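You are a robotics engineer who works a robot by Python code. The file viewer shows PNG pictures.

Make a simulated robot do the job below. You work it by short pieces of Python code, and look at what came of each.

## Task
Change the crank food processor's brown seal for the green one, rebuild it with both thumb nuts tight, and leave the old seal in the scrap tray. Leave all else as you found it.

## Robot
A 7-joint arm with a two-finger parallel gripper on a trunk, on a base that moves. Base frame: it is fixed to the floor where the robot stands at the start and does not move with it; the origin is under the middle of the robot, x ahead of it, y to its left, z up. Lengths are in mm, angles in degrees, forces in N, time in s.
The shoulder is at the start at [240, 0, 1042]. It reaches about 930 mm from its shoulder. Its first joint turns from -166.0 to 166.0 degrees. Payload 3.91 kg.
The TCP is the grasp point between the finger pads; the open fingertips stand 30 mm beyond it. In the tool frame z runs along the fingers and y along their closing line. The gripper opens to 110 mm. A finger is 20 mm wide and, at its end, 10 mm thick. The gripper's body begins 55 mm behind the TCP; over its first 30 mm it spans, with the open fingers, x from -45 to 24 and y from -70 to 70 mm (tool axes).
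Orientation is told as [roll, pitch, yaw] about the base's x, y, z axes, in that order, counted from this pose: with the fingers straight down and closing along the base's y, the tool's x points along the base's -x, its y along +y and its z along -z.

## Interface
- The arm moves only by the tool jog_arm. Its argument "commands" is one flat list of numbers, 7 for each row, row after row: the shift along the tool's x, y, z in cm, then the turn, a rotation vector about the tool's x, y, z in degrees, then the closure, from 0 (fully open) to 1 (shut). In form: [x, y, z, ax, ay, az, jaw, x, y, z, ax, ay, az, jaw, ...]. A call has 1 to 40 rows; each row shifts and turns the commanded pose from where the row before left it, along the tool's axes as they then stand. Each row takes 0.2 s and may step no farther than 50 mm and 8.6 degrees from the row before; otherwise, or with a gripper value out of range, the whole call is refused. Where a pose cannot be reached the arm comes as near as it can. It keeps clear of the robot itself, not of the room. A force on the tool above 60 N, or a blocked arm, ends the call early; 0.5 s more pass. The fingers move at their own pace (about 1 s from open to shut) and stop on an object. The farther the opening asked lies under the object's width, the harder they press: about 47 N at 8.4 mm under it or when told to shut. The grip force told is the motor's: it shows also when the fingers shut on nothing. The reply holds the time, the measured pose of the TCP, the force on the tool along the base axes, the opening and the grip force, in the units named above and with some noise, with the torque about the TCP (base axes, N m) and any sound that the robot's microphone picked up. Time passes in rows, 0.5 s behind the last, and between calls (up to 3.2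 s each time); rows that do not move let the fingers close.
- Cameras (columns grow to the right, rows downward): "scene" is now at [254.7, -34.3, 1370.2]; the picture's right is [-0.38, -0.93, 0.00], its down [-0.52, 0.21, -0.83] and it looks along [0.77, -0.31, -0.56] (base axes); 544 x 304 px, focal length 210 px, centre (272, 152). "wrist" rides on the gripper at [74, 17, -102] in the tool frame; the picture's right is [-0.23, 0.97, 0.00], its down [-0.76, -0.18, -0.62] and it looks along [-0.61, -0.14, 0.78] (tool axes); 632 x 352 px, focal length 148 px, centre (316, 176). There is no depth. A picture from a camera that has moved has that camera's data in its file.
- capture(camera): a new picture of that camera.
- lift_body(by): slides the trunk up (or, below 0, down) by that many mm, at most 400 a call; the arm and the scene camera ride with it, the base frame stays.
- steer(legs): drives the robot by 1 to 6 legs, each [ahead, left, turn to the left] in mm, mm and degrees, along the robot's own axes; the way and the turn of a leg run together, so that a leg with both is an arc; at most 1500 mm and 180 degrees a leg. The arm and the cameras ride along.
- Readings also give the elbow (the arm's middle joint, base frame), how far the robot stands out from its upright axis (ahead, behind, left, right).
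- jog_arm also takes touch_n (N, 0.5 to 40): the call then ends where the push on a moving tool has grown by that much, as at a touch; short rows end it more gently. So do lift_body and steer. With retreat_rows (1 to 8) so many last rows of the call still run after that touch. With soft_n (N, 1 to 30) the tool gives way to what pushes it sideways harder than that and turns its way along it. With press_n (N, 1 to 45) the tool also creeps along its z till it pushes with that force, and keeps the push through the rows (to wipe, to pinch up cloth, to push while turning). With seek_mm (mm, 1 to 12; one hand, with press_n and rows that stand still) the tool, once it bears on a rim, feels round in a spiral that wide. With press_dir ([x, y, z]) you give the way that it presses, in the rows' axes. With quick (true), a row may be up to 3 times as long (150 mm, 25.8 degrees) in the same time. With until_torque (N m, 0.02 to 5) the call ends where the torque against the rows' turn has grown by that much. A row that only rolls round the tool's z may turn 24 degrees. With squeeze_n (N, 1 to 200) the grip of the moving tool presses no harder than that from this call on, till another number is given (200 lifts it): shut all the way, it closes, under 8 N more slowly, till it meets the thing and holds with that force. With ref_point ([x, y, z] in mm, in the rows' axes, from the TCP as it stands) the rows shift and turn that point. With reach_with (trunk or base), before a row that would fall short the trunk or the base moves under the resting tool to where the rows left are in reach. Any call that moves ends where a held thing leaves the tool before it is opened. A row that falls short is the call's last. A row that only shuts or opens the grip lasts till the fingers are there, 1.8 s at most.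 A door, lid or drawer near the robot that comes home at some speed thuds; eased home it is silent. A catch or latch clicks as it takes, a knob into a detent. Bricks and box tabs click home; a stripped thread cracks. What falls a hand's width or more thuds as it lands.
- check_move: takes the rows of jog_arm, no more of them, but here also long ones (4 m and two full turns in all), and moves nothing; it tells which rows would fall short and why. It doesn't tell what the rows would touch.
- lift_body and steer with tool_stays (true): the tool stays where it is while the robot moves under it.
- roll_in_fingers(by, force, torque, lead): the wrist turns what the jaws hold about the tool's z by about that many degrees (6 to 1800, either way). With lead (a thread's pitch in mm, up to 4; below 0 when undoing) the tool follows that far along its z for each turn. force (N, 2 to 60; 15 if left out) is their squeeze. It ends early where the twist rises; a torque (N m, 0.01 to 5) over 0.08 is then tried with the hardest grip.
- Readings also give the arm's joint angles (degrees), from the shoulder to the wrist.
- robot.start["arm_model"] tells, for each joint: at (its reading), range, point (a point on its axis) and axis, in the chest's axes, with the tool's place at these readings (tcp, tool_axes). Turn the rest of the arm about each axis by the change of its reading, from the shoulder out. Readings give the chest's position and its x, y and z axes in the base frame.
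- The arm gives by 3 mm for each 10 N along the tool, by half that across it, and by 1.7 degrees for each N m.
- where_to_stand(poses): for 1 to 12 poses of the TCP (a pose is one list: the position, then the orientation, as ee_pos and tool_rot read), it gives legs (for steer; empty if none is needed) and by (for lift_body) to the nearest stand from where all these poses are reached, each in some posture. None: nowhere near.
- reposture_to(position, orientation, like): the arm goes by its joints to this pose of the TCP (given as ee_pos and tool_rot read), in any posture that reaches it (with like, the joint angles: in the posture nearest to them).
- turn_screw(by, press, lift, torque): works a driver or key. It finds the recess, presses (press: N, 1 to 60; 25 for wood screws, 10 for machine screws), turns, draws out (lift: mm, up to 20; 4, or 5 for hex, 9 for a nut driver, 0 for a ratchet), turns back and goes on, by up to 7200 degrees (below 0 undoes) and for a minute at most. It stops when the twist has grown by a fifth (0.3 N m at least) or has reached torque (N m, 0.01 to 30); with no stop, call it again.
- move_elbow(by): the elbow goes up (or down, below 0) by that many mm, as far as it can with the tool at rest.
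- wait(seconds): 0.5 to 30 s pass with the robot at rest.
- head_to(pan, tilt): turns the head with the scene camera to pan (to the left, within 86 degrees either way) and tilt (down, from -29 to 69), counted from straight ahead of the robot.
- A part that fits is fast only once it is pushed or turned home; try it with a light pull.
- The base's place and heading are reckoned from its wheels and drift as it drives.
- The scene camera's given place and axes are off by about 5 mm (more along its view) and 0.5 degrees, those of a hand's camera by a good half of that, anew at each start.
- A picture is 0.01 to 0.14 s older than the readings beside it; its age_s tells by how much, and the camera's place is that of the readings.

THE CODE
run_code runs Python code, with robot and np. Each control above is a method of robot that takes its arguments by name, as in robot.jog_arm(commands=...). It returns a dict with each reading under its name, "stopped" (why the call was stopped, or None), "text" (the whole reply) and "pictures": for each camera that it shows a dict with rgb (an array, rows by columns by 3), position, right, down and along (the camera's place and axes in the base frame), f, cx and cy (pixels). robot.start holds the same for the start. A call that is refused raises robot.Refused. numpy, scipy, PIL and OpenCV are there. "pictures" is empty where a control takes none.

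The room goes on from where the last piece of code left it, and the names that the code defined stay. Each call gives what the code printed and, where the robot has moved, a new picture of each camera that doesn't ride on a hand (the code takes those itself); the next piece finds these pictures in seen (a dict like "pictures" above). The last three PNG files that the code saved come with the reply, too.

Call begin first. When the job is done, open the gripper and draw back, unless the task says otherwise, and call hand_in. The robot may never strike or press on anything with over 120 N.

Request:
begin()

```text
The code runs in /workdir/runs/start0.
time_s: 0.0
ee_pos: [493.4, -255.7, 1221.8]
tool_rot: [0.0, 0.0, 0.0]
ft_force: [-0.2, -0.2, -0.6]
moment: [0.0, 0.01, 0.03]
grip_width: 110.1
finger_force: 0.1
joint angles: [-17.3, 122.3, 53.4, 97.9, 48.6, 115.2, 78.9]
elbow: [527.0, 59.8, 1251.5]
trunk travel left (down, up): [-557.0, 125.0]
robot x, y, heading: [-1.4, 1.3, 0.1]
stands out: [600.0, 340.0, 340.0, 340.0]
chest position: [140.4, 0.2, 1042.1]
chest axes: [[1.0, 0.0, 0.0], [0.0, 1.0, 0.0], [0.0, 0.0, 1.0]]
head pan, tilt: [-22.0, 34.2]
at 0 s; pictures: scene
```

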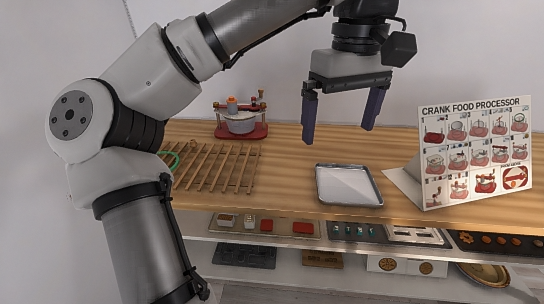

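```python
from PIL import Image
import json
print({k:v for k,v in robot.start.items() if k not in('pictures',)})
def save(p,name,s=2):
    im=Image.fromarray(p['rgb']); im=im.resize((im.width*s,im.height*s),Image.LANCZOS); im.save(name)
r=robot.capture(camera='wrist'); print(r.keys()); p=r['pictures']['wrist']; print({k:v for k,v in p.items() if k!='rgb'}); save(p,'w.png')
r=robot.capture(camera='scene'); p=r['pictures']['scene']; save(p,'s.png',3)
```

```text
{'stopped': None, 'text': 'time_s: 0.0\nee_pos: [493.4, -255.7, 1221.8]\ntool_rot: [0.0, 0.0, 0.0]\nft_force: [-0.2, -0.2, -0.6]\nmoment: [0.0, 0.01, 0.03]\ngrip_width: 110.1\nfinger_force: 0.1\njoint angles: [-17.3, 122.3, 53.4, 97.9, 48.6, 115.2, 78.9]\nelbow: [527.0, 59.8, 1251.5]\ntrunk travel left (down, up): [-557.0, 125.0]\nrobot x, y, heading: [-1.4, 1.3, 0.1]\nstands out: [600.0, 340.0, 340.0, 340.0]\nchest position: [140.4, 0.2, 1042.1]\nchest axes: [[1.0, 0.0, 0.0], [0.0, 1.0, 0.0], [0.0, 0.0, 1.0]]\nhead pan, tilt: [-22.0, 34.2]', 'time_s': 0.0, 'ee_pos': [493.4, -255.7, 1221.8], 'tool_rot': [0.0, 0.0, 0.0], 'ft_force': [-0.2, -0.2, -0.6], 'moment': [0.0, 0.01, 0.03], 'grip_width': 110.1, 'finger_force': 0.1, 'joint angles': [-17.3, 122.3, 53.4, 97.9, 48.6, 115.2, 78.9], 'elbow': [527.0, 59.8, 1251.5], 'trunk travel left (down, up)': [-557.0, 125.0], 'robot x, y, heading': [-1.4, 1.3, 0.1], 'stands out': [600.0, 340.0, 340.0, 340.0], 'chest position': [140.4, 0.2, 1042.1], 'chest axes': [[1.0, 0.0, 0.0], [0.0, 1.0, 0.0], [0.0, 0.0, 1.0]], 'head pan, tilt': [-22.0, 34.2], 'arm_model': {'at': [-17.28, 122.3, 53.45, 97.85, 48.61, 115.16, 78.89], 'range': [[-164.0, 164.0], [-66.0, 124.0], [-147.0, 147.0], [2.0, 147.0], [-164.0, 164.0], [-115.0, 115.0], [-172.0, 172.0]], 'point': [[100.0, 0.0, 100.0], [100.0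, 0.0, 0.0], [187.2, 27.1, 57.7], [388.3, 60.0, 210.1], [396.0, -37.7, 280.3], [353.2, -255.0, 384.5], [353.2, -255.0, 314.5]], 'axis': [[0.0, 0.0, -1.0], [0.297, -0.9549, 0.0], [0.8071, 0.2511, 0.5344], [0.5868, -0.4412, -0.679], [-0.1749, -0.8878, 0.4257], [0.9811, -0.1934, -0.0001], [-0.0002, -0.0005, -1.0]], 'slides': [False, False, False, False, False, False, False], 'tcp': [353.1, -255.1, 179.5], 'tool_axes': [[-1.0, 0.0007, 0.0002], [0.0007, 1.0, -0.0005], [-0.0002, -0.0005, -1.0]]}}
dict_keys(['stopped', 'text', 'taken', 'pictures'])
{'position': array([ 419.4, -237. , 1324.2]), 'right': array([ 2.271e-01,  9.739e-01, -9.000e-04]), 'down': array([ 0.7617, -0.177 ,  0.6232]), 'along': array([ 0.6067, -0.1423, -0.782 ]), 'f': 148.0, 'cx': 316.0, 'cy': 176.0, 'age_s': 0.027}
at 0 s; pictures: w.png, s.png
```

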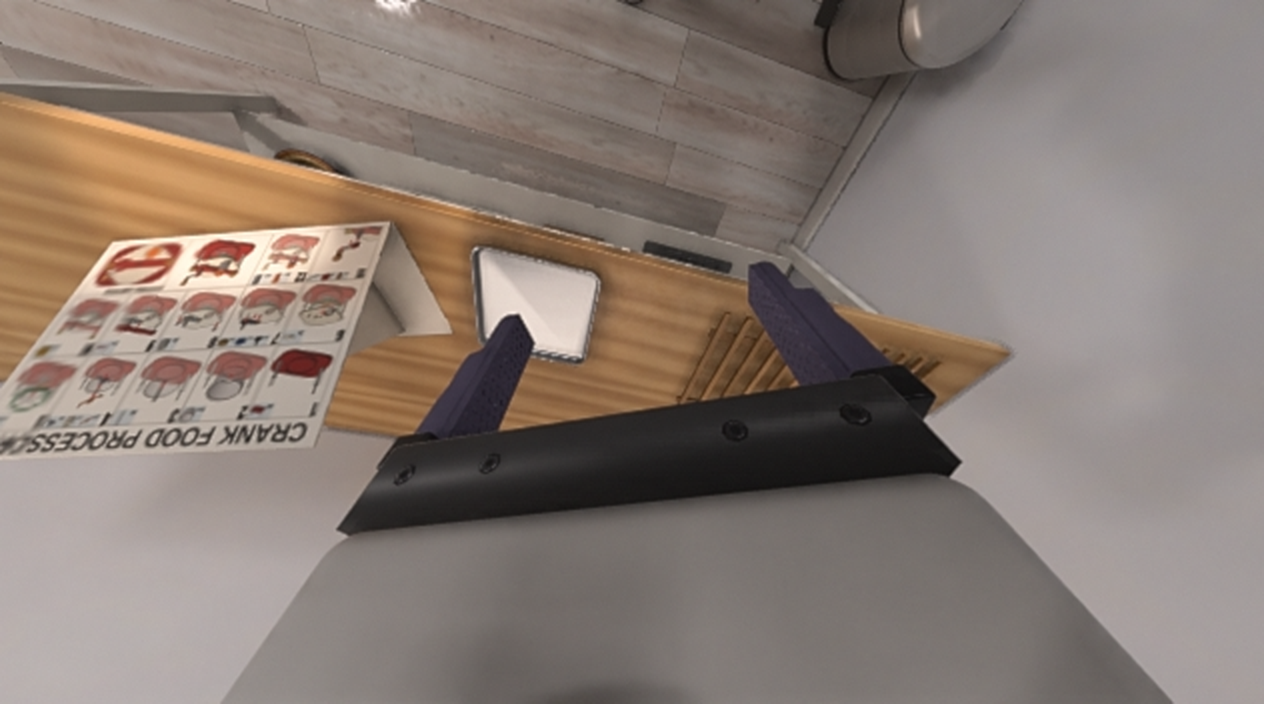

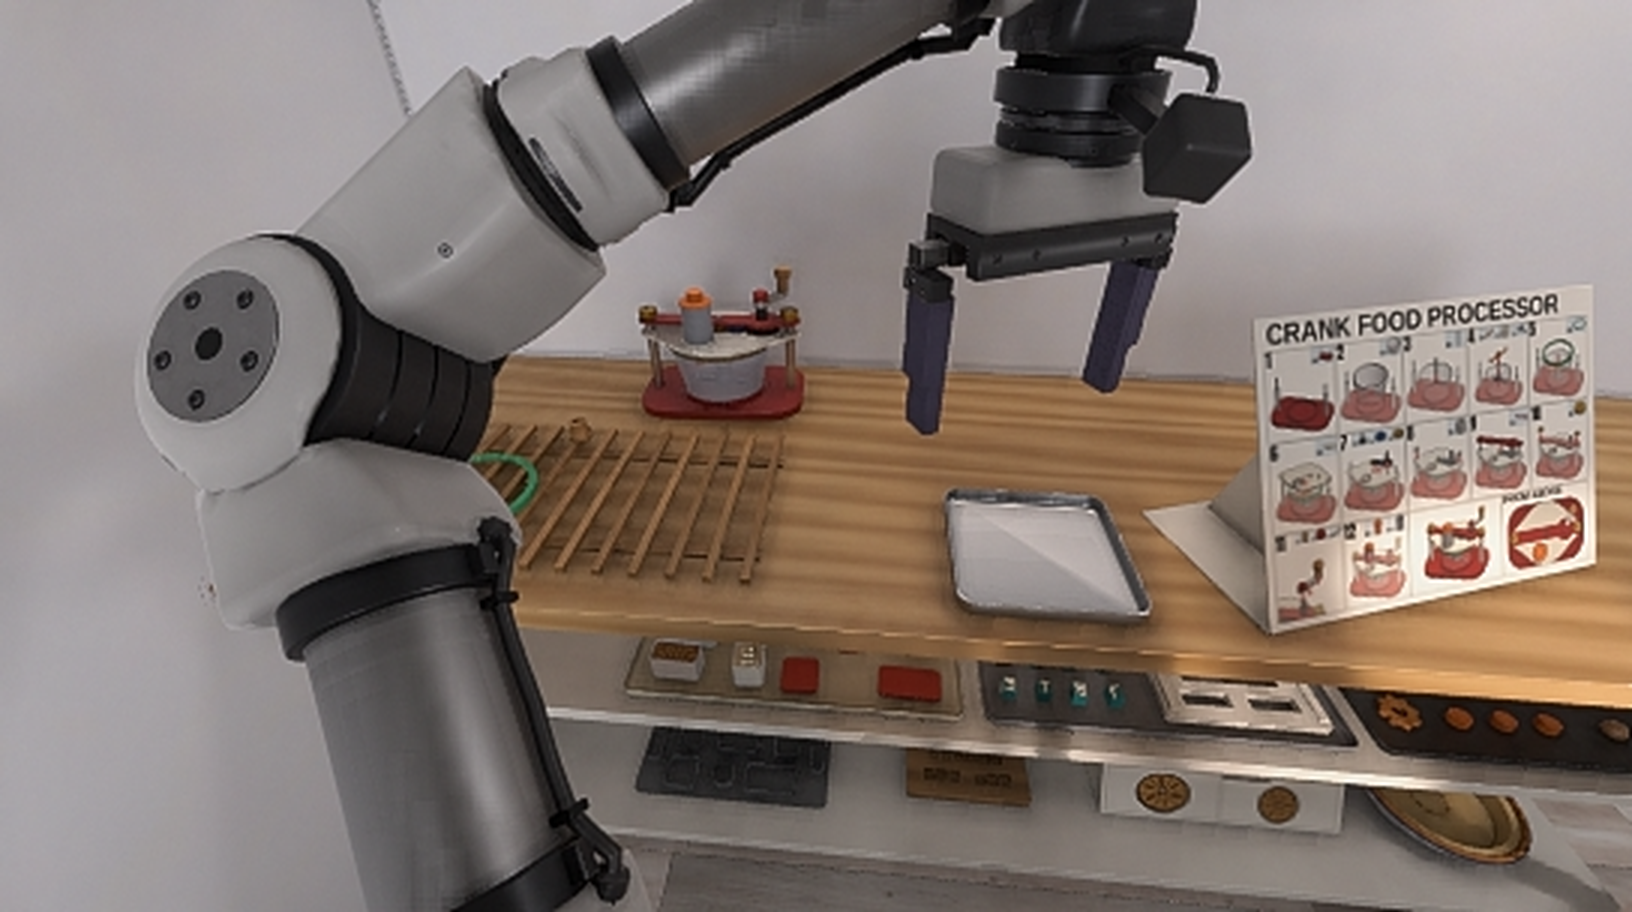

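```python
from scipy.spatial.transform import Rotation as Rot
import cv2
W0=robot.capture(camera='wrist')['pictures']['wrist']; S0=robot.capture(camera='scene')['pictures']['scene']
def ray(p,u,v):
    d=np.array(p['along'])+np.array(p['right'])*(u-p['cx'])/p['f']+np.array(p['down'])*(v-p['cy'])/p['f']
    return np.array(p['position'],float),d/np.linalg.norm(d)
def tri(*obs):
    A=np.zeros((3,3));b=np.zeros(3);rs=[]
    for p,u,v in obs:
        o,d=ray(p,u,v);M=np.eye(3)-np.outer(d,d);A+=M;b+=M@o;rs.append((o,M))
    X=np.linalg.solve(A,b);return X.round(1),[round(float(np.linalg.norm(M@(X-o))),1) for o,M in rs]
def onz(p,u,v,z):
    o,d=ray(p,u,v);return (o+d*(z-o[2])/d[2]).round(1)
def proj(p,X):
    d=np.array(X,float)-p['position'];z=d@p['along']
    return np.array([p['cx']+p['f']*(d@p['right'])/z,p['cy']+p['f']*(d@p['down'])/z])
print('tray near right',tri((S0,1150/3,618/3),(W0,476/2,247/2)))
print('tray near left',tri((S0,965/3,612/3),(W0,600/2,270/2)))
print('tray far left',tri((S0,947/3,490/3),(W0,585/2,360/2)))
print('card bl',tri((S0,1273/3,632/3),(W0,391/2,223/2)))
print('card br',tri((S0,1596/3,565/3),(W0,110/2,242/2)))
print('card tl',tri((S0,1255/3,320/3),(W0,315/2,446/2)))
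print('card foot',tri((S0,1145/3,511/3),(W0,451/2,333/2)))
```

```text
tray near right (array([ 510.2, -479.6,  910.9]), [2.2, 2.2])
tray near left (array([ 582.3, -322.1,  909.6]), [2.0, 2.0])
tray far left (array([ 725.1, -389.2,  933.9]), [4.0, 4.0])
card bl (array([ 455.8, -572.4,  910.4]), [1.9, 1.9])
card br (array([ 389.6, -950. ,  919.1]), [2.6, 2.6])
card tl (array([ 580.8, -565.9, 1168.4]), [1.4, 1.4])
card foot (array([ 631.4, -597.8,  912.7]), [3.6, 3.6])
at 0 s; pictures: none, as the robot has not moved
```

```python
R0=np.diag([-1.,1,-1])
def Rof(rpy): return Rot.from_euler('xyz',rpy,degrees=True).as_matrix()@R0
def rpyof(R): return Rot.from_matrix(R@R0).as_euler('xyz',degrees=True)
ST={'r':robot.start,'jaw':0.0}
def upd(r):
    if 'ee_pos' in r: ST['r']=r
    return r
def pos(): return np.array(ST['r']['ee_pos'],float)
def rot(): return Rof(ST['r']['tool_rot'])
def brief(r=None):
    r=r or ST['r']
    extra=[l for l in r['text'].split('\n') if not any(l.startswith(k) for k in ('time_s','ee_pos','tool_rot','ft_force:','moment','grip_width','finger_force','joint angles','elbow','trunk travel','robot x','stands out','chest','head pan'))]
    print('t',r['time_s'],'p',r['ee_pos'],'rot',r['tool_rot'],'F',r['ft_force'],'M',r['moment'],'w',r['grip_width'],r['finger_force'],'stop:',r['stopped'],extra)
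def rows_to(p0,Ra,p1,Rb,jaw,step=40,astep=8):
    rv=Rot.from_matrix(Ra.T@Rb).as_rotvec(degrees=True)
    n=int(max(1,np.ceil(np.linalg.norm(p1-p0)/step),np.ceil(np.linalg.norm(rv)/astep)))
    rows=[];R=Ra.copy();dR=Rot.from_rotvec(rv/n,degrees=True).as_matrix()
    for i in range(n):
        rows.append(list(R.T@(p1-p0)/n/10)+list(rv/n)+[jaw]);R=R@dR
    return rows
def flat(rows): return [float(x) for r in rows for x in r]
def jog(rows,**k):
    r=upd(robot.jog_arm(commands=flat(rows),**k)); ST['jaw']=rows[-1][6]; return r
def goto(p=None,R=None,jaw=None,step=40,astep=8,quiet=False,hold=0,**k):
    p=pos() if p is None else np.array(p,float); R=rot() if R is None else (Rof(R) if np.ndim(R)==1 else R)
    jaw=ST['jaw'] if jaw is None else jaw
    rows=rows_to(pos(),rot(),p,R,jaw,step,astep)+[[0]*6+[jaw]]*hold
    for i in range(0,len(rows),40):
        r=jog(rows[i:i+40],**k)
        if r['stopped']: break
    if not quiet or r['stopped']: brief(r)
    return r
def check(p,R):
    R=Rof(R) if np.ndim(R)==1 else R
    rows=rows_to(pos(),rot(),np.array(p,float),R,ST['jaw'],50,8.5)
    print(robot.check_move(commands=flat(rows))['text'])
def cap(c='wrist'): return robot.capture(camera=c)['pictures'][c]
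def Rfrom(z,xhint):
    z=np.array(z,float);z/=np.linalg.norm(z);x=np.array(xhint,float);x-=z*(x@z);x/=np.linalg.norm(x)
    return np.c_[x,np.cross(z,x),z]
cbl=np.array([455.8,-572.4,910.4]);cu=np.array([389.6,-950,910.4])-cbl;cv=np.array([580.8,-565.9,1168.4])-cbl
cn=np.cross(cu,cv);cn/=np.linalg.norm(cn);print(cn)
cc=cbl+cu/2+cv/2
Rc=Rfrom(-cn,[0,0,1]);print(rpyof(Rc),cc)
check(cc+cn*150,Rc)
Rc2=Rfrom(-cn,[0,0,-1]);check(cc+cn*150,Rc2)
print(robot.where_to_stand(poses=[list(cc+cn*100)+list(rpyof(Rc))]))
print(robot.where_to_stand(poses=[list(cc+cn*100)+list(rpyof(Rc2))]))
for pan,tilt in [(20,35),(-60,35)]:
    upd(robot.head_to(pan=pan,tilt=tilt)); save(cap('scene'),f'h{pan}.png')
upd(robot.head_to(pan=-22,tilt=34))
```

```text
[-0.89044252  0.15611042  0.42748293]
[  0.          64.69207344 170.05608811] [ 485.2  -757.95 1039.4 ]
every row is in reach
every row is in reach
{'stopped': None, 'text': 'legs: [[0.0, -150.0, 0.0]]\nby: 0.0', 'legs': [[0.0, -150.0, 0.0]], 'by': 0.0, 'pictures': {}}
{'stopped': None, 'text': 'legs: [[0.0, -150.0, 0.0]]\nby: 0.0', 'legs': [[0.0, -150.0, 0.0]], 'by': 0.0, 'pictures': {}}
at 5 s; pictures: scene, h20.png, h-60.png
```

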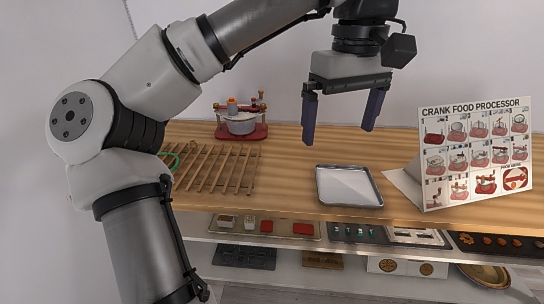

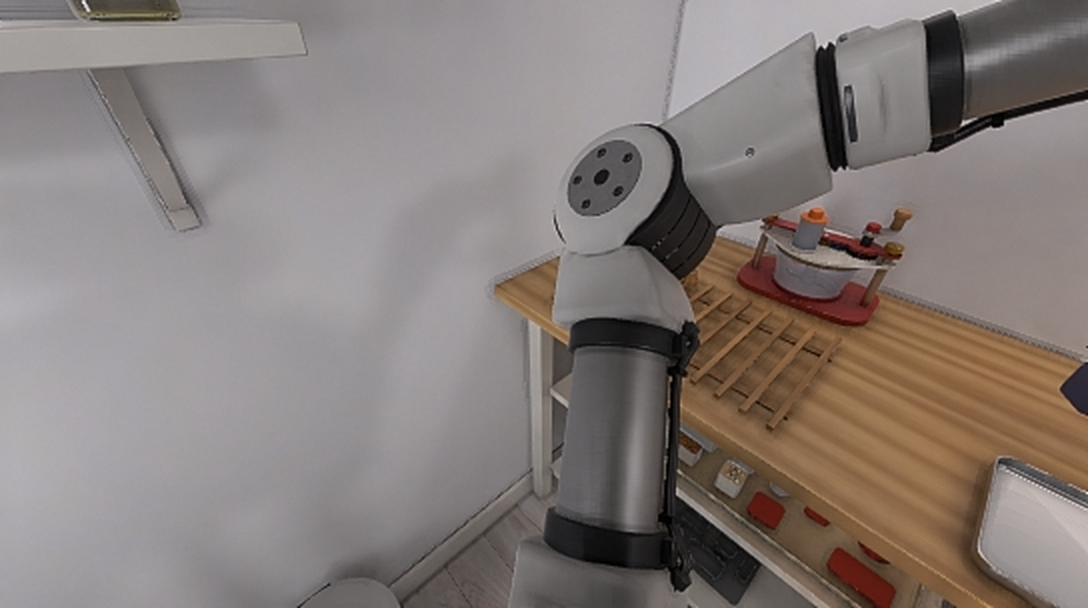

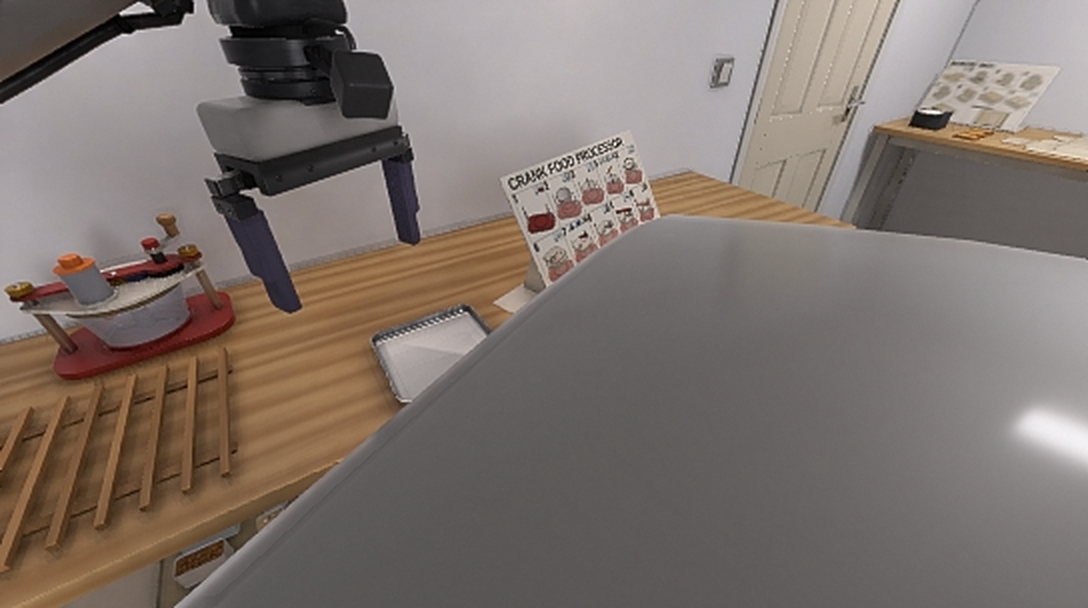

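```python
goto([400,-500,1230],Rfrom([0.45,-0.1,-0.89],[-1,0,0]))
goto(cc+cn*150+cv/np.linalg.norm(cv)*40,Rc2)
print(ST['r']['joint angles'],ST['r']['elbow'])
W1=cap();save(W1,'w.png')
```

```text
t 5.9 p [456.9, -347.6, 1223.5] rot [-2.6, -10.0, 0.7] F [0.1, 0.2, -0.3] M [-0.01, -0.01, 0.03] w 110.1 0.1 stop: None ['out of reach, approached as far as the arm can: row 3 (row 3: joint 2, 6 at its end (1 is at the shoulder); short by 13.0 mm and 1.0 degrees)', "joints allow a turn about the tool's z of: [100.0, -240.0]"]
t 6.9 p [441.7, -417.9, 1206.3] rot [-3.7, -19.8, -0.4] F [-0.7, 0.0, 0.0] M [-0.02, 0.0, -0.03] w 110.1 0.1 stop: None ['out of reach, approached as far as the arm can: row 3 (row 3: joint 2, 6 at its end (1 is at the shoulder); short by 37.0 mm and 5.0 degrees)', "joints allow a turn about the tool's z of: [100.0, -240.0]"]
[14.4, 124.2, 65.0, 90.8, 73.9, 115.1, 69.5] [509.2, -107.9, 1256.3]
at 7 s; pictures: scene, w.png
```

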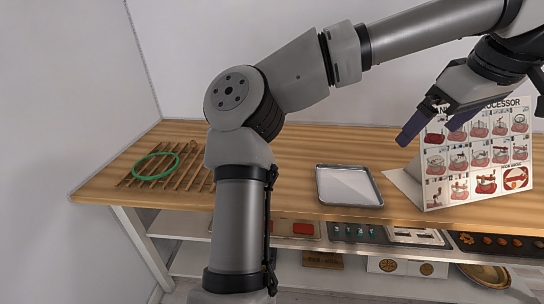

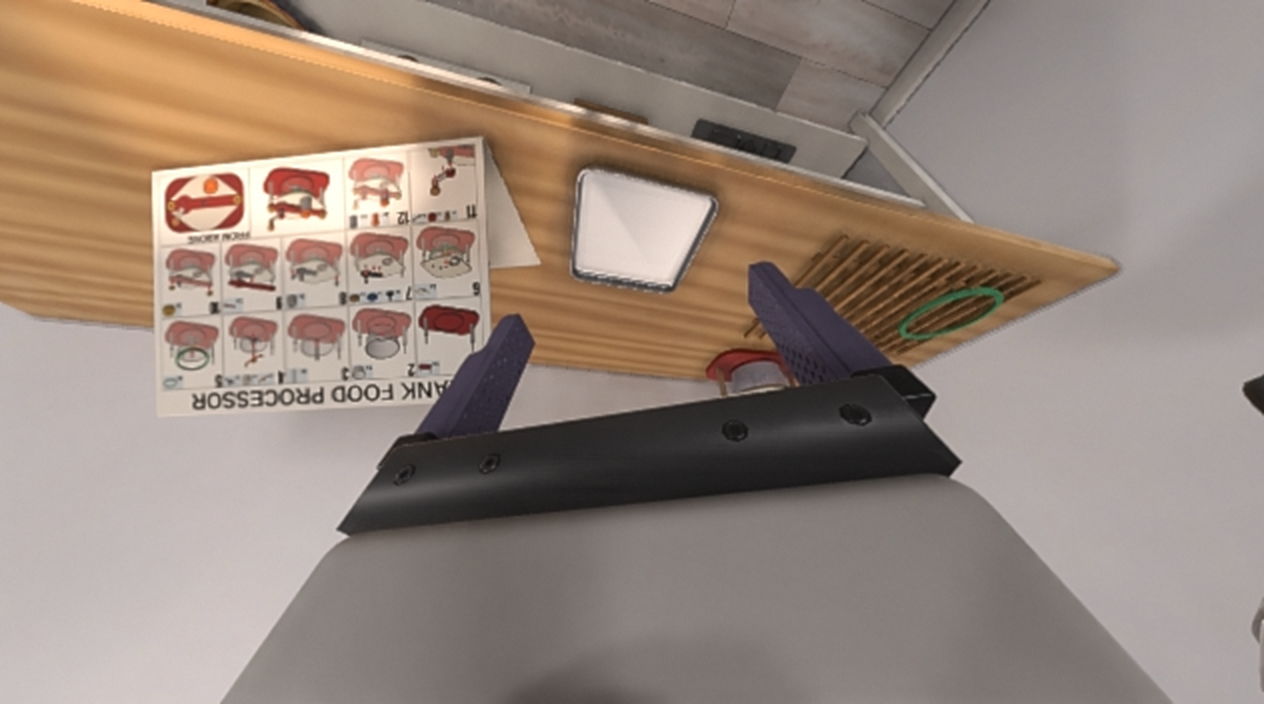

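```python
print('bl',tri((S0,1273/3,632/3),(W0,391/2,223/2),(W1,483/2,137/2)))
print('br',tri((S0,1596/3,565/3),(W0,110/2,242/2),(W1,152/2,171/2)))
print('tr',tri((S0,1592/3,285/3),(W1,157/2,416/2)))
tgt=cc+cn*150+cv/np.linalg.norm(cv)*40
print(tgt)
check(tgt,Rc2)
check(tgt,Rc)
```

```text
bl (array([ 455.5, -582.1,  900.3]), [5.3, 0.3, 5.3])
br (array([ 387.1, -957.9,  915.2]), [5.1, 2.5, 5.9])
tr (array([  686.1, -1512. ,  1043.4]), [4.7, 4.7])
[ 369.06981093 -733.62675515 1139.51073342]
would fall short: row 7 (row 7: the arm is stretched; short by 4.0 mm and 0.0 degrees; the last pose is in reach with the trunk moved by 50.0 mm; with reach_with the robot looks for a place from which the rows are in reach)
every row is in reach
at 7 s; pictures: scene
```

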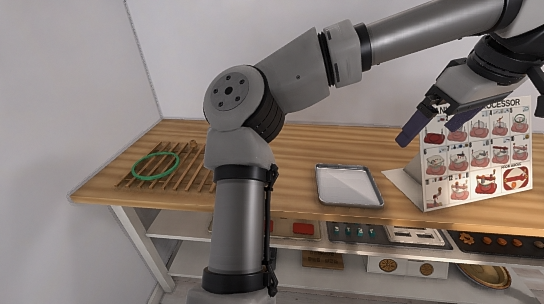

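```python
brief(upd(robot.lift_body(by=60)))
brief(upd(robot.steer(legs=[[0,0,-35]])))
print(ST['r']['robot x, y, heading'])
upd(robot.head_to(pan=-25,tilt=30))
check(tgt,Rc2)
check(tgt,Rc)
```

```text
t 8.2 p [441.5, -416.8, 1266.1] rot [-3.7, -19.7, -0.5] F [0.9, -0.2, -0.2] M [-0.02, -0.01, -0.02] w 110.1 0.1 stop: None []
t 10.4 p [118.7, -596.0, 1266.0] rot [-3.7, -19.8, -35.9] F [0.1, -0.5, -0.3] M [-0.01, 0.02, -0.01] w 110.1 0.0 stop: None []
[-1.2, -0.9, -35.6]
every row is in reach
would fall short: row 1, 2, 3, 4, 5, 6, 7, 8, 9, 10, 11, 12, 13, 14, 15, 16, 17, 18, 20 (row 1: joint 2, 6 at its end (1 is at the shoulder); short by 4.0 mm and 3.0 degrees; another posture of the arm reaches the last pose; with reach_with the robot looks for a place from which the rows are in reach)
at 11 s; pictures: scene
```

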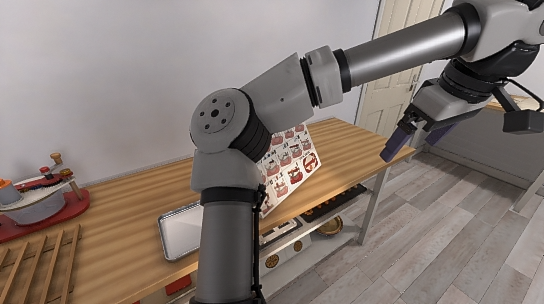

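```python
goto(tgt,Rc2,step=30)
print(ST['r']['joint angles'],ST['r']['elbow'])
W2=cap();save(W2,'w.png')
```

```text
t 14.2 p [367.7, -732.2, 1139.9] rot [-0.5, -64.8, -9.5] F [-1.0, -0.4, -0.6] M [-0.01, 0.02, -0.03] w 110.1 0.1 stop: None ["joints allow a turn about the tool's z of: [100.0, -240.0]"]
[13.1, 119.8, 104.5, 85.9, 117.1, 109.6, 67.5] [377.7, -399.7, 1274.5]
at 14 s; pictures: scene, w.png
```

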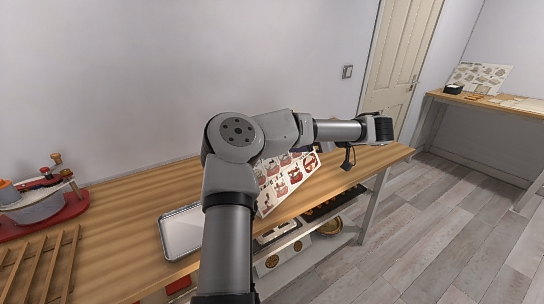

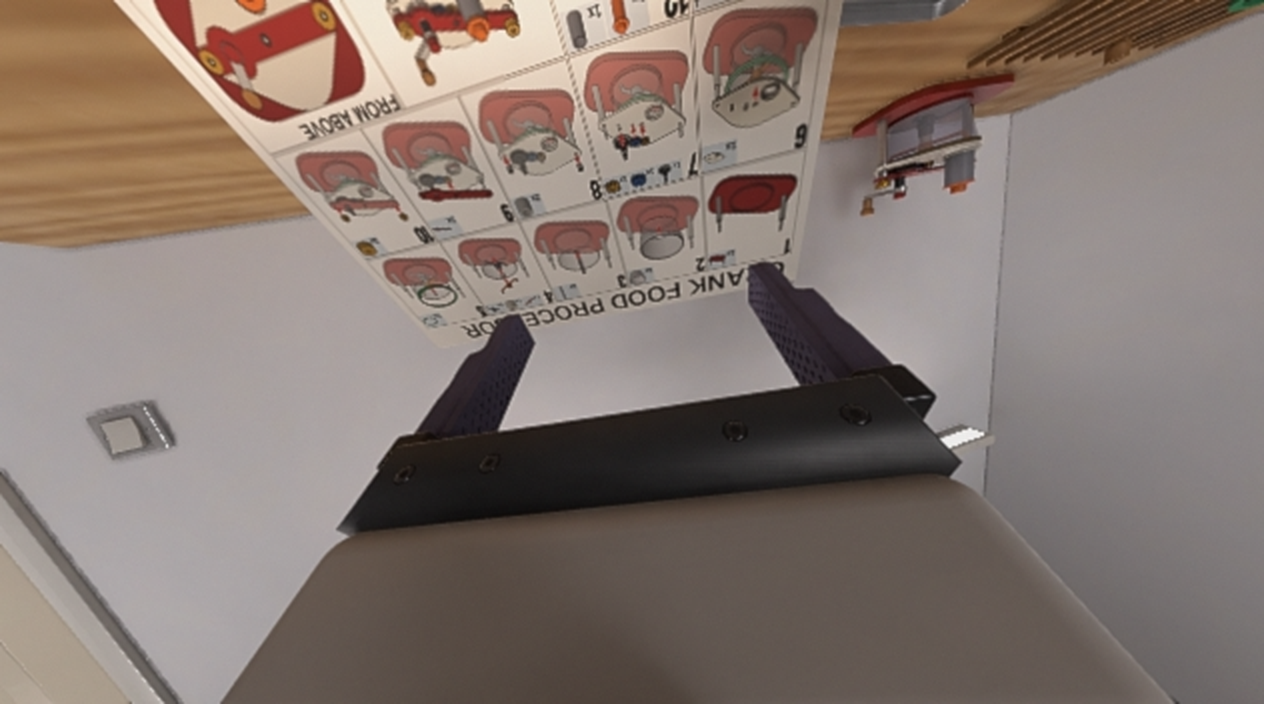

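```python
pts=[tri((W2,436/2,349/2),(W1,157/2,416/2)),tri((W2,800/2,137/2),(W1,474/2,286/2)),tri((W2,320/2,15/2),(W1,238/2,203/2)),tri((W2,210/2,62/2),(W1,172/2,207/2)),tri((W2,660/2,243/2),(W1,382/2,347/2))]
for q in pts: print(q,(q[0]-cbl)@cn)
eu=cu/np.linalg.norm(cu); ev=np.cross(cn,eu); print(eu,ev)
def rect(p,o,eu,ev,u0,u1,v0,v1,s):
    U,V=np.meshgrid(np.arange(u0,u1,1/s),np.arange(v1,v0,-1/s))
    X=o+U[...,None]*eu+V[...,None]*ev-p['position']
    z=X@p['along'];z=np.where(z>1,z,1e-6)
    mx=(p['cx']+p['f']*(X@p['right'])/z-0.5).astype(np.float32);my=(p['cy']+p['f']*(X@p['down'])/z-0.5).astype(np.float32)
    return cv2.remap(p['rgb'],mx,my,cv2.INTER_CUBIC)
Image.fromarray(rect(W2,cbl,eu,ev,-20,420,-10,320,3)).save('c.png')
```

```text
(array([  538.1, -1049.6,  1144.3]), [3.3, 3.3]) -47.79105347212804
(array([ 534.9, -620.9, 1035.7]), [0.6, 0.6]) -24.441746901570696
(array([ 431.4, -917.3,  912.1]), [2.4, 2.4]) -31.38896551866036
(array([  415.8, -1010.2,   910.2]), [0.2, 0.2]) -32.81293785516908
(array([ 551.5, -743.5, 1085.1]), [0.3, 0.3]) -37.24457327501931
[-0.17268404 -0.98497727  0.        ] [ 0.42106097 -0.07381948  0.90402342]
at 14 s; pictures: c.png
```

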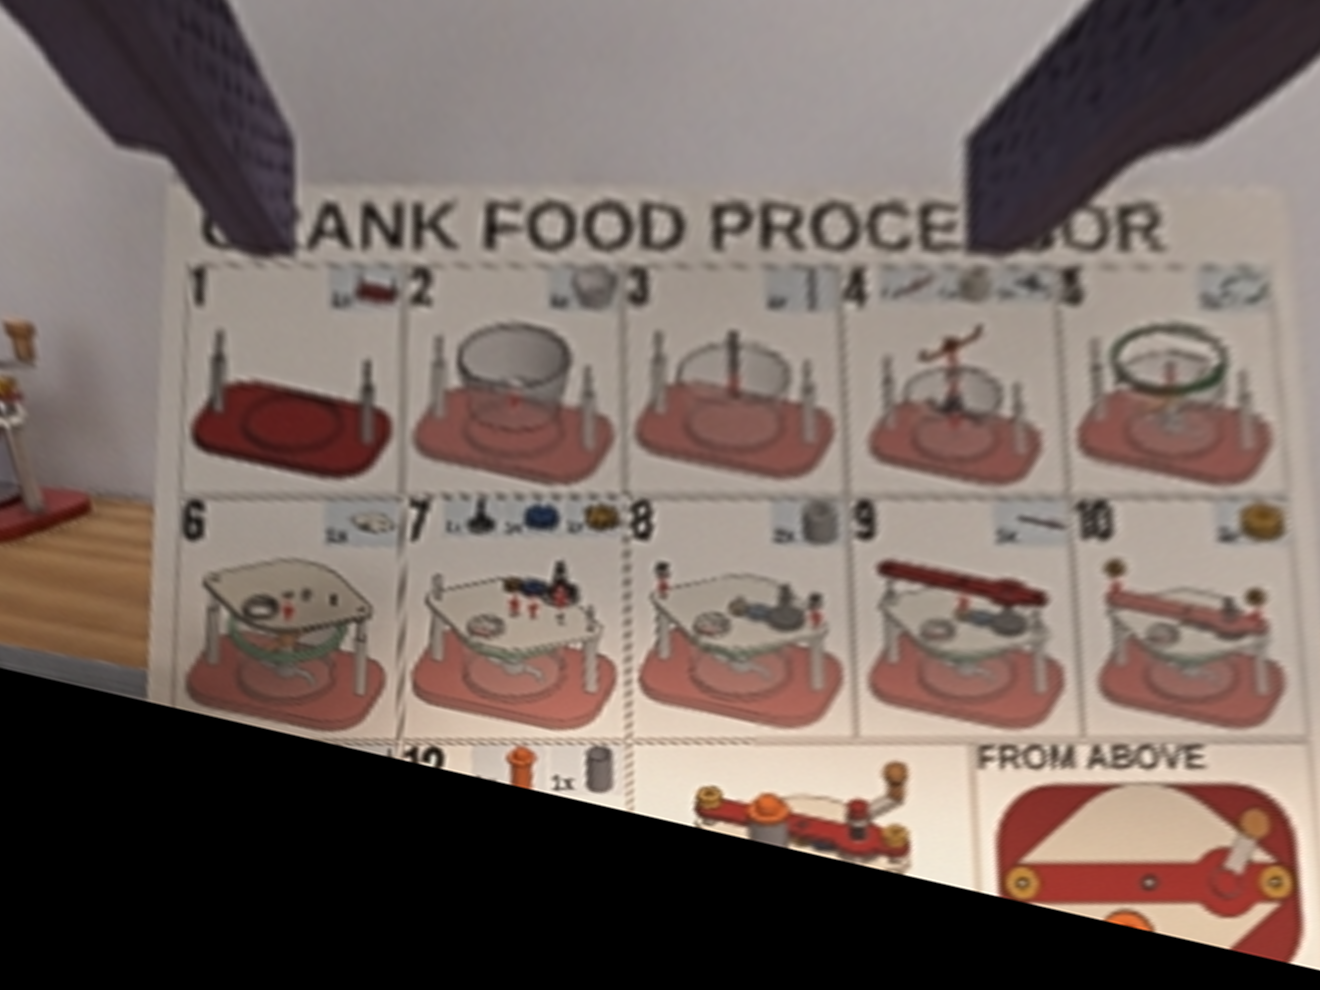

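```python
P=np.array([q[0] for q in pts[1:]]+[[455.5,-582.1,900.3]])
co=P.mean(0);n2=np.linalg.svd(P-co)[2][2];n2*=np.sign(n2@cn);print(n2,(P-co)@n2)
eu=np.cross([0,0,1],n2);eu/=np.linalg.norm(eu);ev=np.cross(n2,eu);print(eu,ev)
co=cbl-n2*((cbl-co)@n2)
Rc2=Rfrom(-n2,[0,0,-1])
def cardview(u,v,d=62):
    # camera foot at (u,v-15)
    t=co+eu*u+ev*(v-15+74)+n2*d - Rc2[:,1]*17
    goto(t,Rc2,step=25,hold=1)
    return cap()
views={}
for u,v in [(130,140),(310,140)]:
    views[(u,v)]=p=cardview(u,v)
    Image.fromarray(rect(p,co,eu,ev,u-140,u+140,v-50,v+70,5)).save(f'c{u}.png')
```

```text
[-0.85107062  0.08821738  0.51758718] [-0.31376398 -2.34936062  1.74853097  0.31181954  0.60277409]
[-0.10310219 -0.99467077  0.        ] [ 0.51482884 -0.05336437  0.85563048]
t 15.7 p [496.1, -725.8, 1110.6] rot [0.0, -58.9, -5.8] F [0.0, -0.5, 1.1] M [-0.03, -0.02, 0.04] w 110.1 0.1 stop: None ["joints allow a turn about the tool's z of: [100.0, -260.0]"]
t 17.6 p [482.0, -862.3, 1107.8] rot [0.1, -58.9, -5.9] F [-0.1, -0.3, -0.1] M [-0.01, 0.01, 0.01] w 110.1 0.1 stop: None ['out of reach, approached as far as the arm can: row 7 (row 7: the arm is stretched; short by 19.0 mm and 0.0 degrees)', "joints allow a turn about the tool's z of: [70.0, -270.0]"]
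at 18 s; pictures: scene, c130.png, c310.png
```

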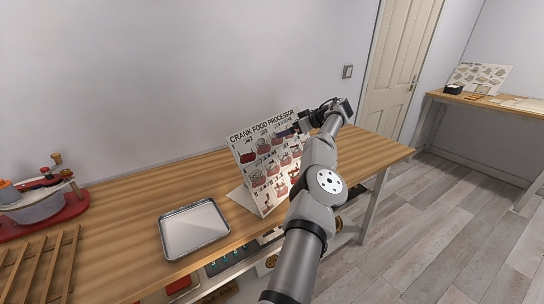

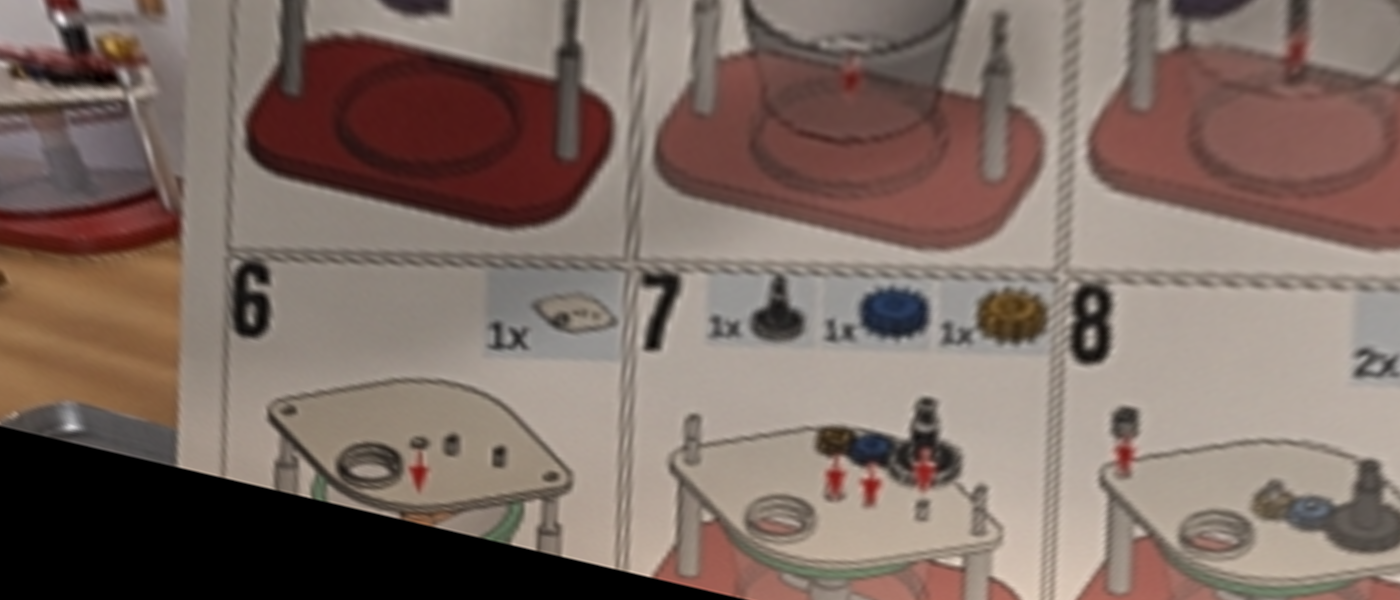

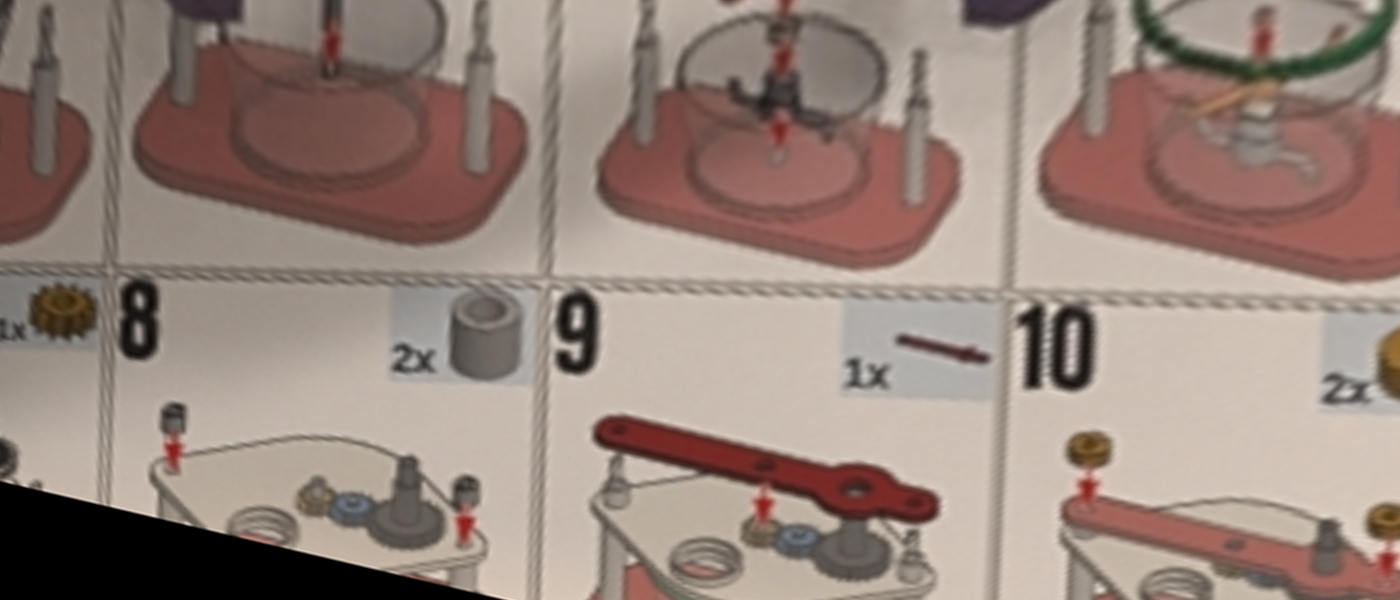

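```python
def cardview(u,v,d=62,du=130,name=None):
    t=co+eu*u+ev*(v-15+74)+n2*d - Rc2[:,1]*17
    goto(t,Rc2,step=25,hold=1)
    p=cap();views[(u,v)]=p
    Image.fromarray(rect(p,co,eu,ev,u-du,u+du+40,v-45,v+65,5)).save(f'c{u}_{v}.png')
cardview(270,90);cardview(100,90);cardview(70,15)
```

```text
t 18.6 p [455.5, -861.7, 1067.4] rot [0.1, -58.9, -5.9] F [-0.5, -0.1, -0.2] M [0.01, -0.04, 0.0] w 110.1 0.0 stop: None ["joints allow a turn about the tool's z of: [80.0, -270.0]"]
t 20.5 p [473.1, -691.2, 1066.3] rot [-0.1, -58.5, -6.2] F [0.2, -0.3, 0.3] M [0.01, -0.04, -0.02] w 110.1 0.0 stop: None ["joints allow a turn about the tool's z of: [110.0, -240.0]"]
t 21.6 p [438.2, -658.6, 1000.4] rot [0.5, -59.1, -6.1] F [-0.9, -0.1, -0.4] M [0.03, 0.02, 0.02] w 110.1 0.1 stop: None ["joints allow a turn about the tool's z of: [120.0, -230.0]"]
at 22 s; pictures: scene, c270_90.png, c100_90.png, c70_15.png
```

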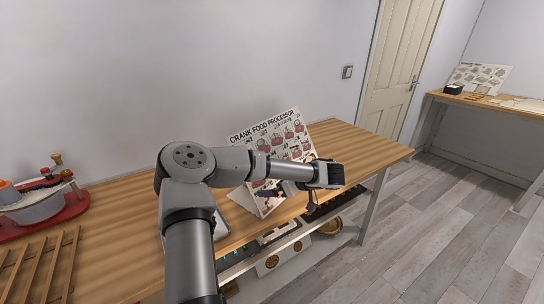

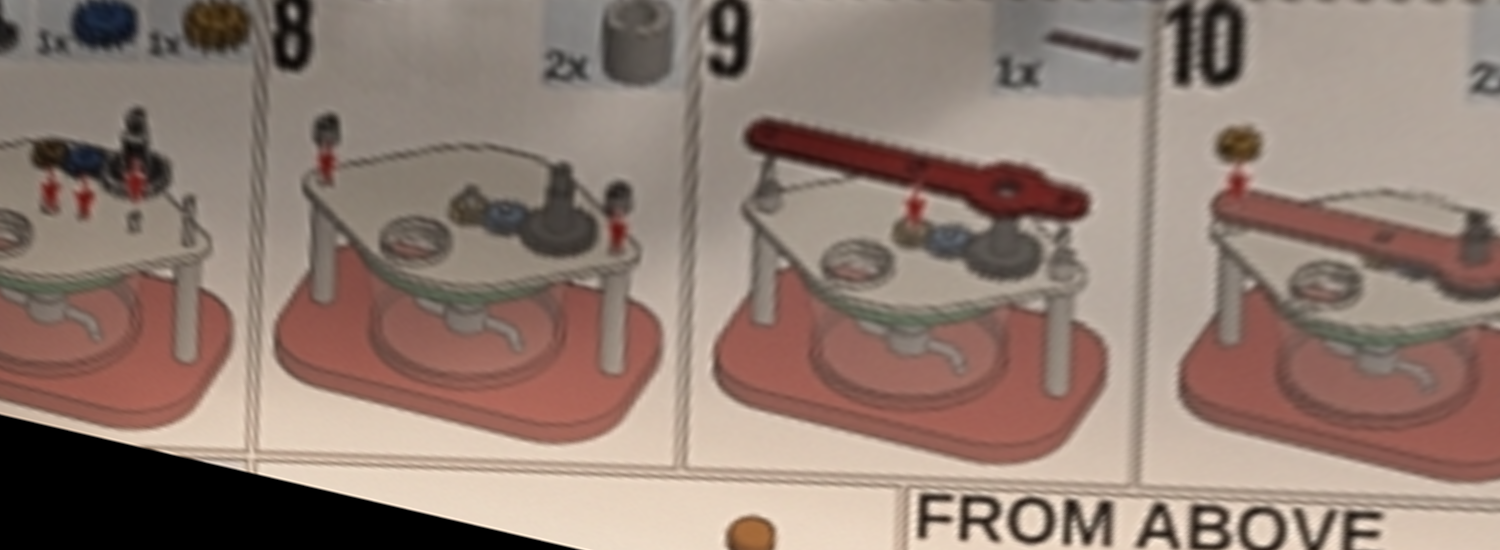

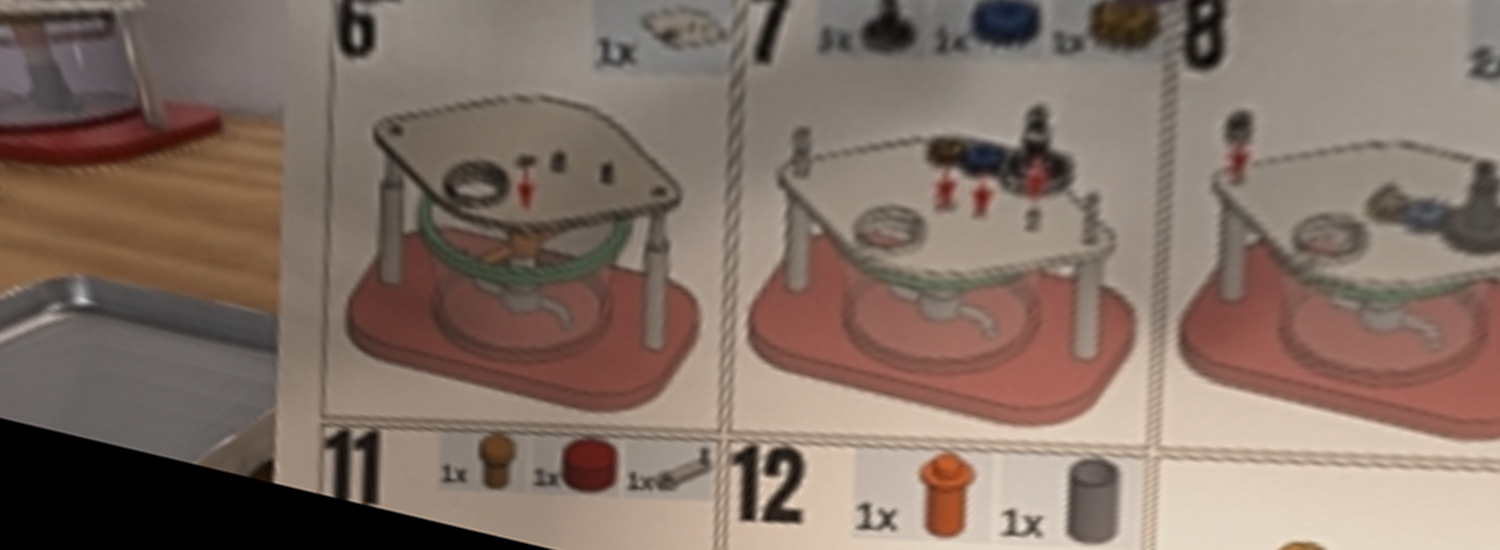

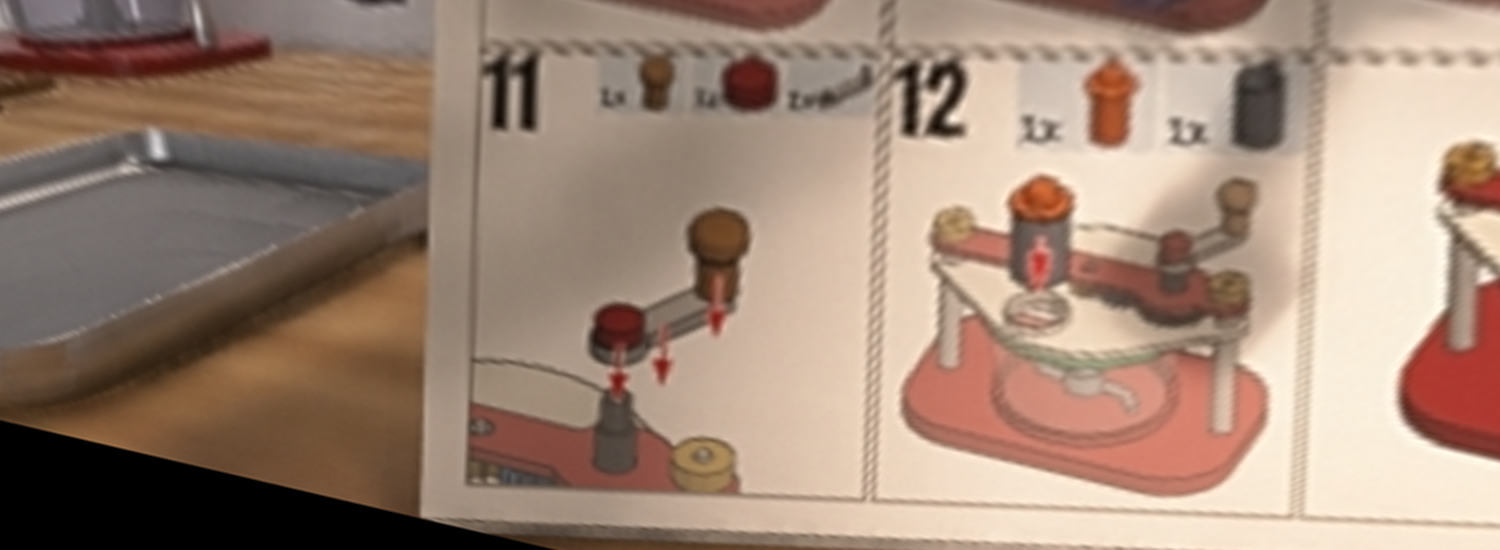

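```python
cardview(280,15,du=120);cardview(260,165,d=70,du=130)
Image.fromarray(rect(views[(260,165)],co,eu,ev,200,480,130,250,5)).save('c260_165.png')
```

```text
t 24.0 p [415.7, -867.5, 1005.9] rot [-0.5, -58.9, -5.4] F [0.1, 0.6, 0.4] M [-0.02, 0.03, -0.02] w 110.1 0.1 stop: None ["joints allow a turn about the tool's z of: [90.0, -260.0]"]
t 25.8 p [488.2, -853.5, 1134.6] rot [-0.6, -58.9, -5.4] F [-0.7, 0.1, 0.0] M [-0.01, 0.02, -0.01] w 110.1 0.0 stop: None ["joints allow a turn about the tool's z of: [70.0, -270.0]"]
at 26 s; pictures: scene, c280_15.png, c260_165.png
```

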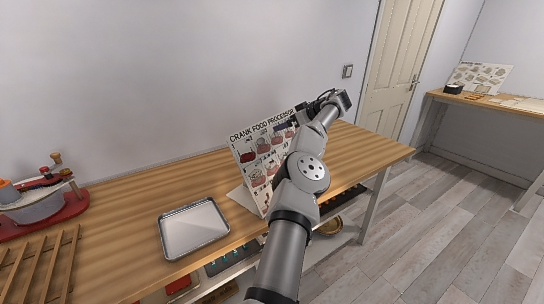

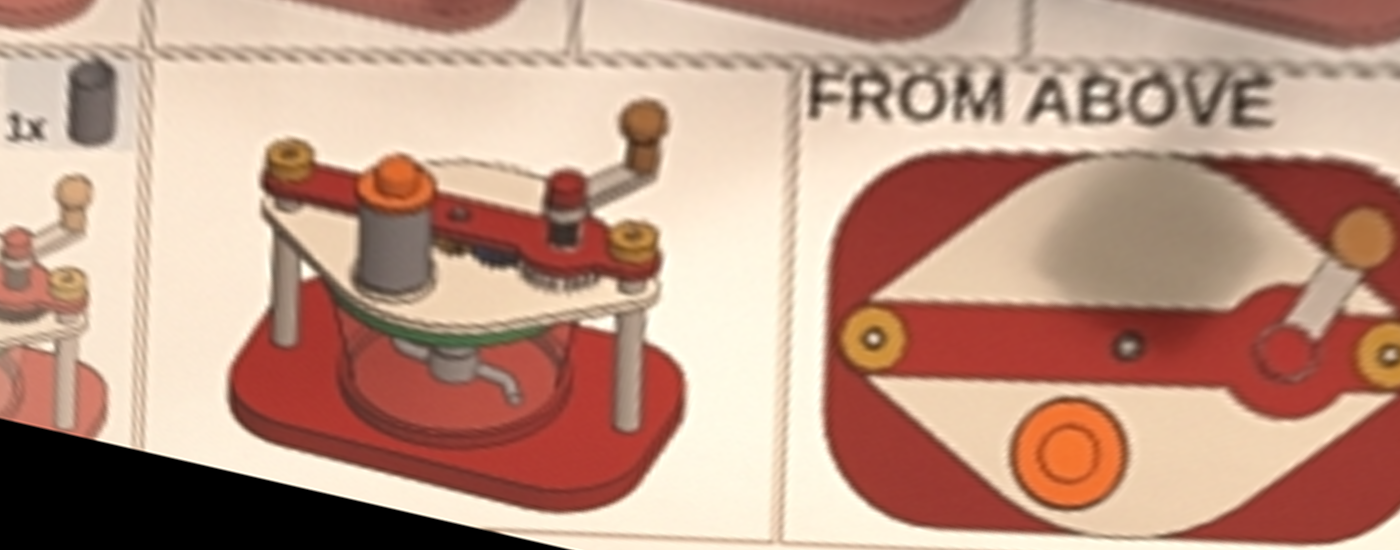

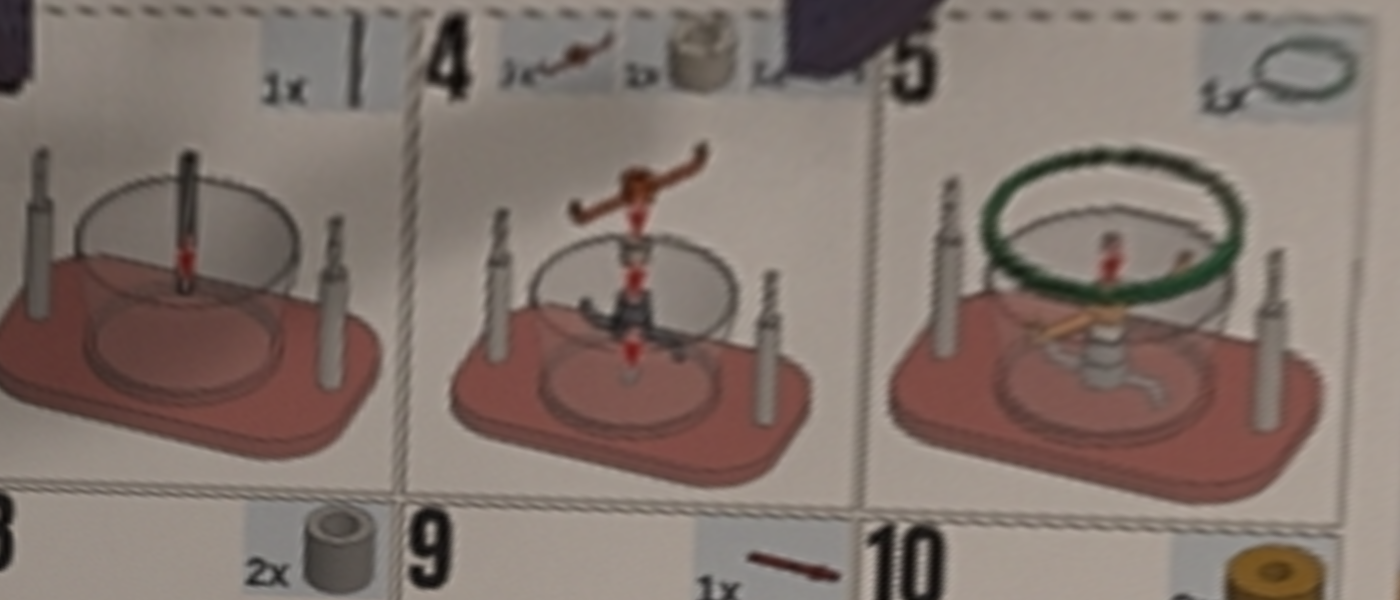

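```python
goto(pos()+n2*130+np.array([0,130,0]),step=30)
for n,(u,v) in dict(procFL=(645,412),procFR=(803,415),rackNR=(747,582),rackFR=(782,432),edge1=(520,607),edge2=(1200,650),edge3=(1630,685),back1=(520,358),back2=(1240,380)).items(): print(n,onz(S0,u/3,v/3,903))
S1=seen['scene']
print(ST['r']['joint angles'])
```

```text
t 27.6 p [377.8, -713.1, 1202.2] rot [-0.4, -58.7, -5.7] F [0.9, -0.5, 0.9] M [-0.01, 0.0, 0.01] w 110.1 0.0 stop: None ["joints allow a turn about the tool's z of: [90.0, -240.0]"]
procFL [1093.5 -102.1  903. ]
procFR [ 998.  -314.7  903. ]
rackNR [ 706.4 -141.2  903. ]
rackFR [ 965.4 -270.7  903. ]
edge1 [757.3  74.  903. ]
edge2 [ 470.3 -498.1  903. ]
edge3 [ 304.2 -810.   903. ]
back1 [1359.7   65.9  903. ]
back2 [  837.8 -1005.6   903. ]
[9.9, 123.9, 97.6, 81.4, 110.4, 112.7, 73.2]
at 28 s; pictures: scene
```

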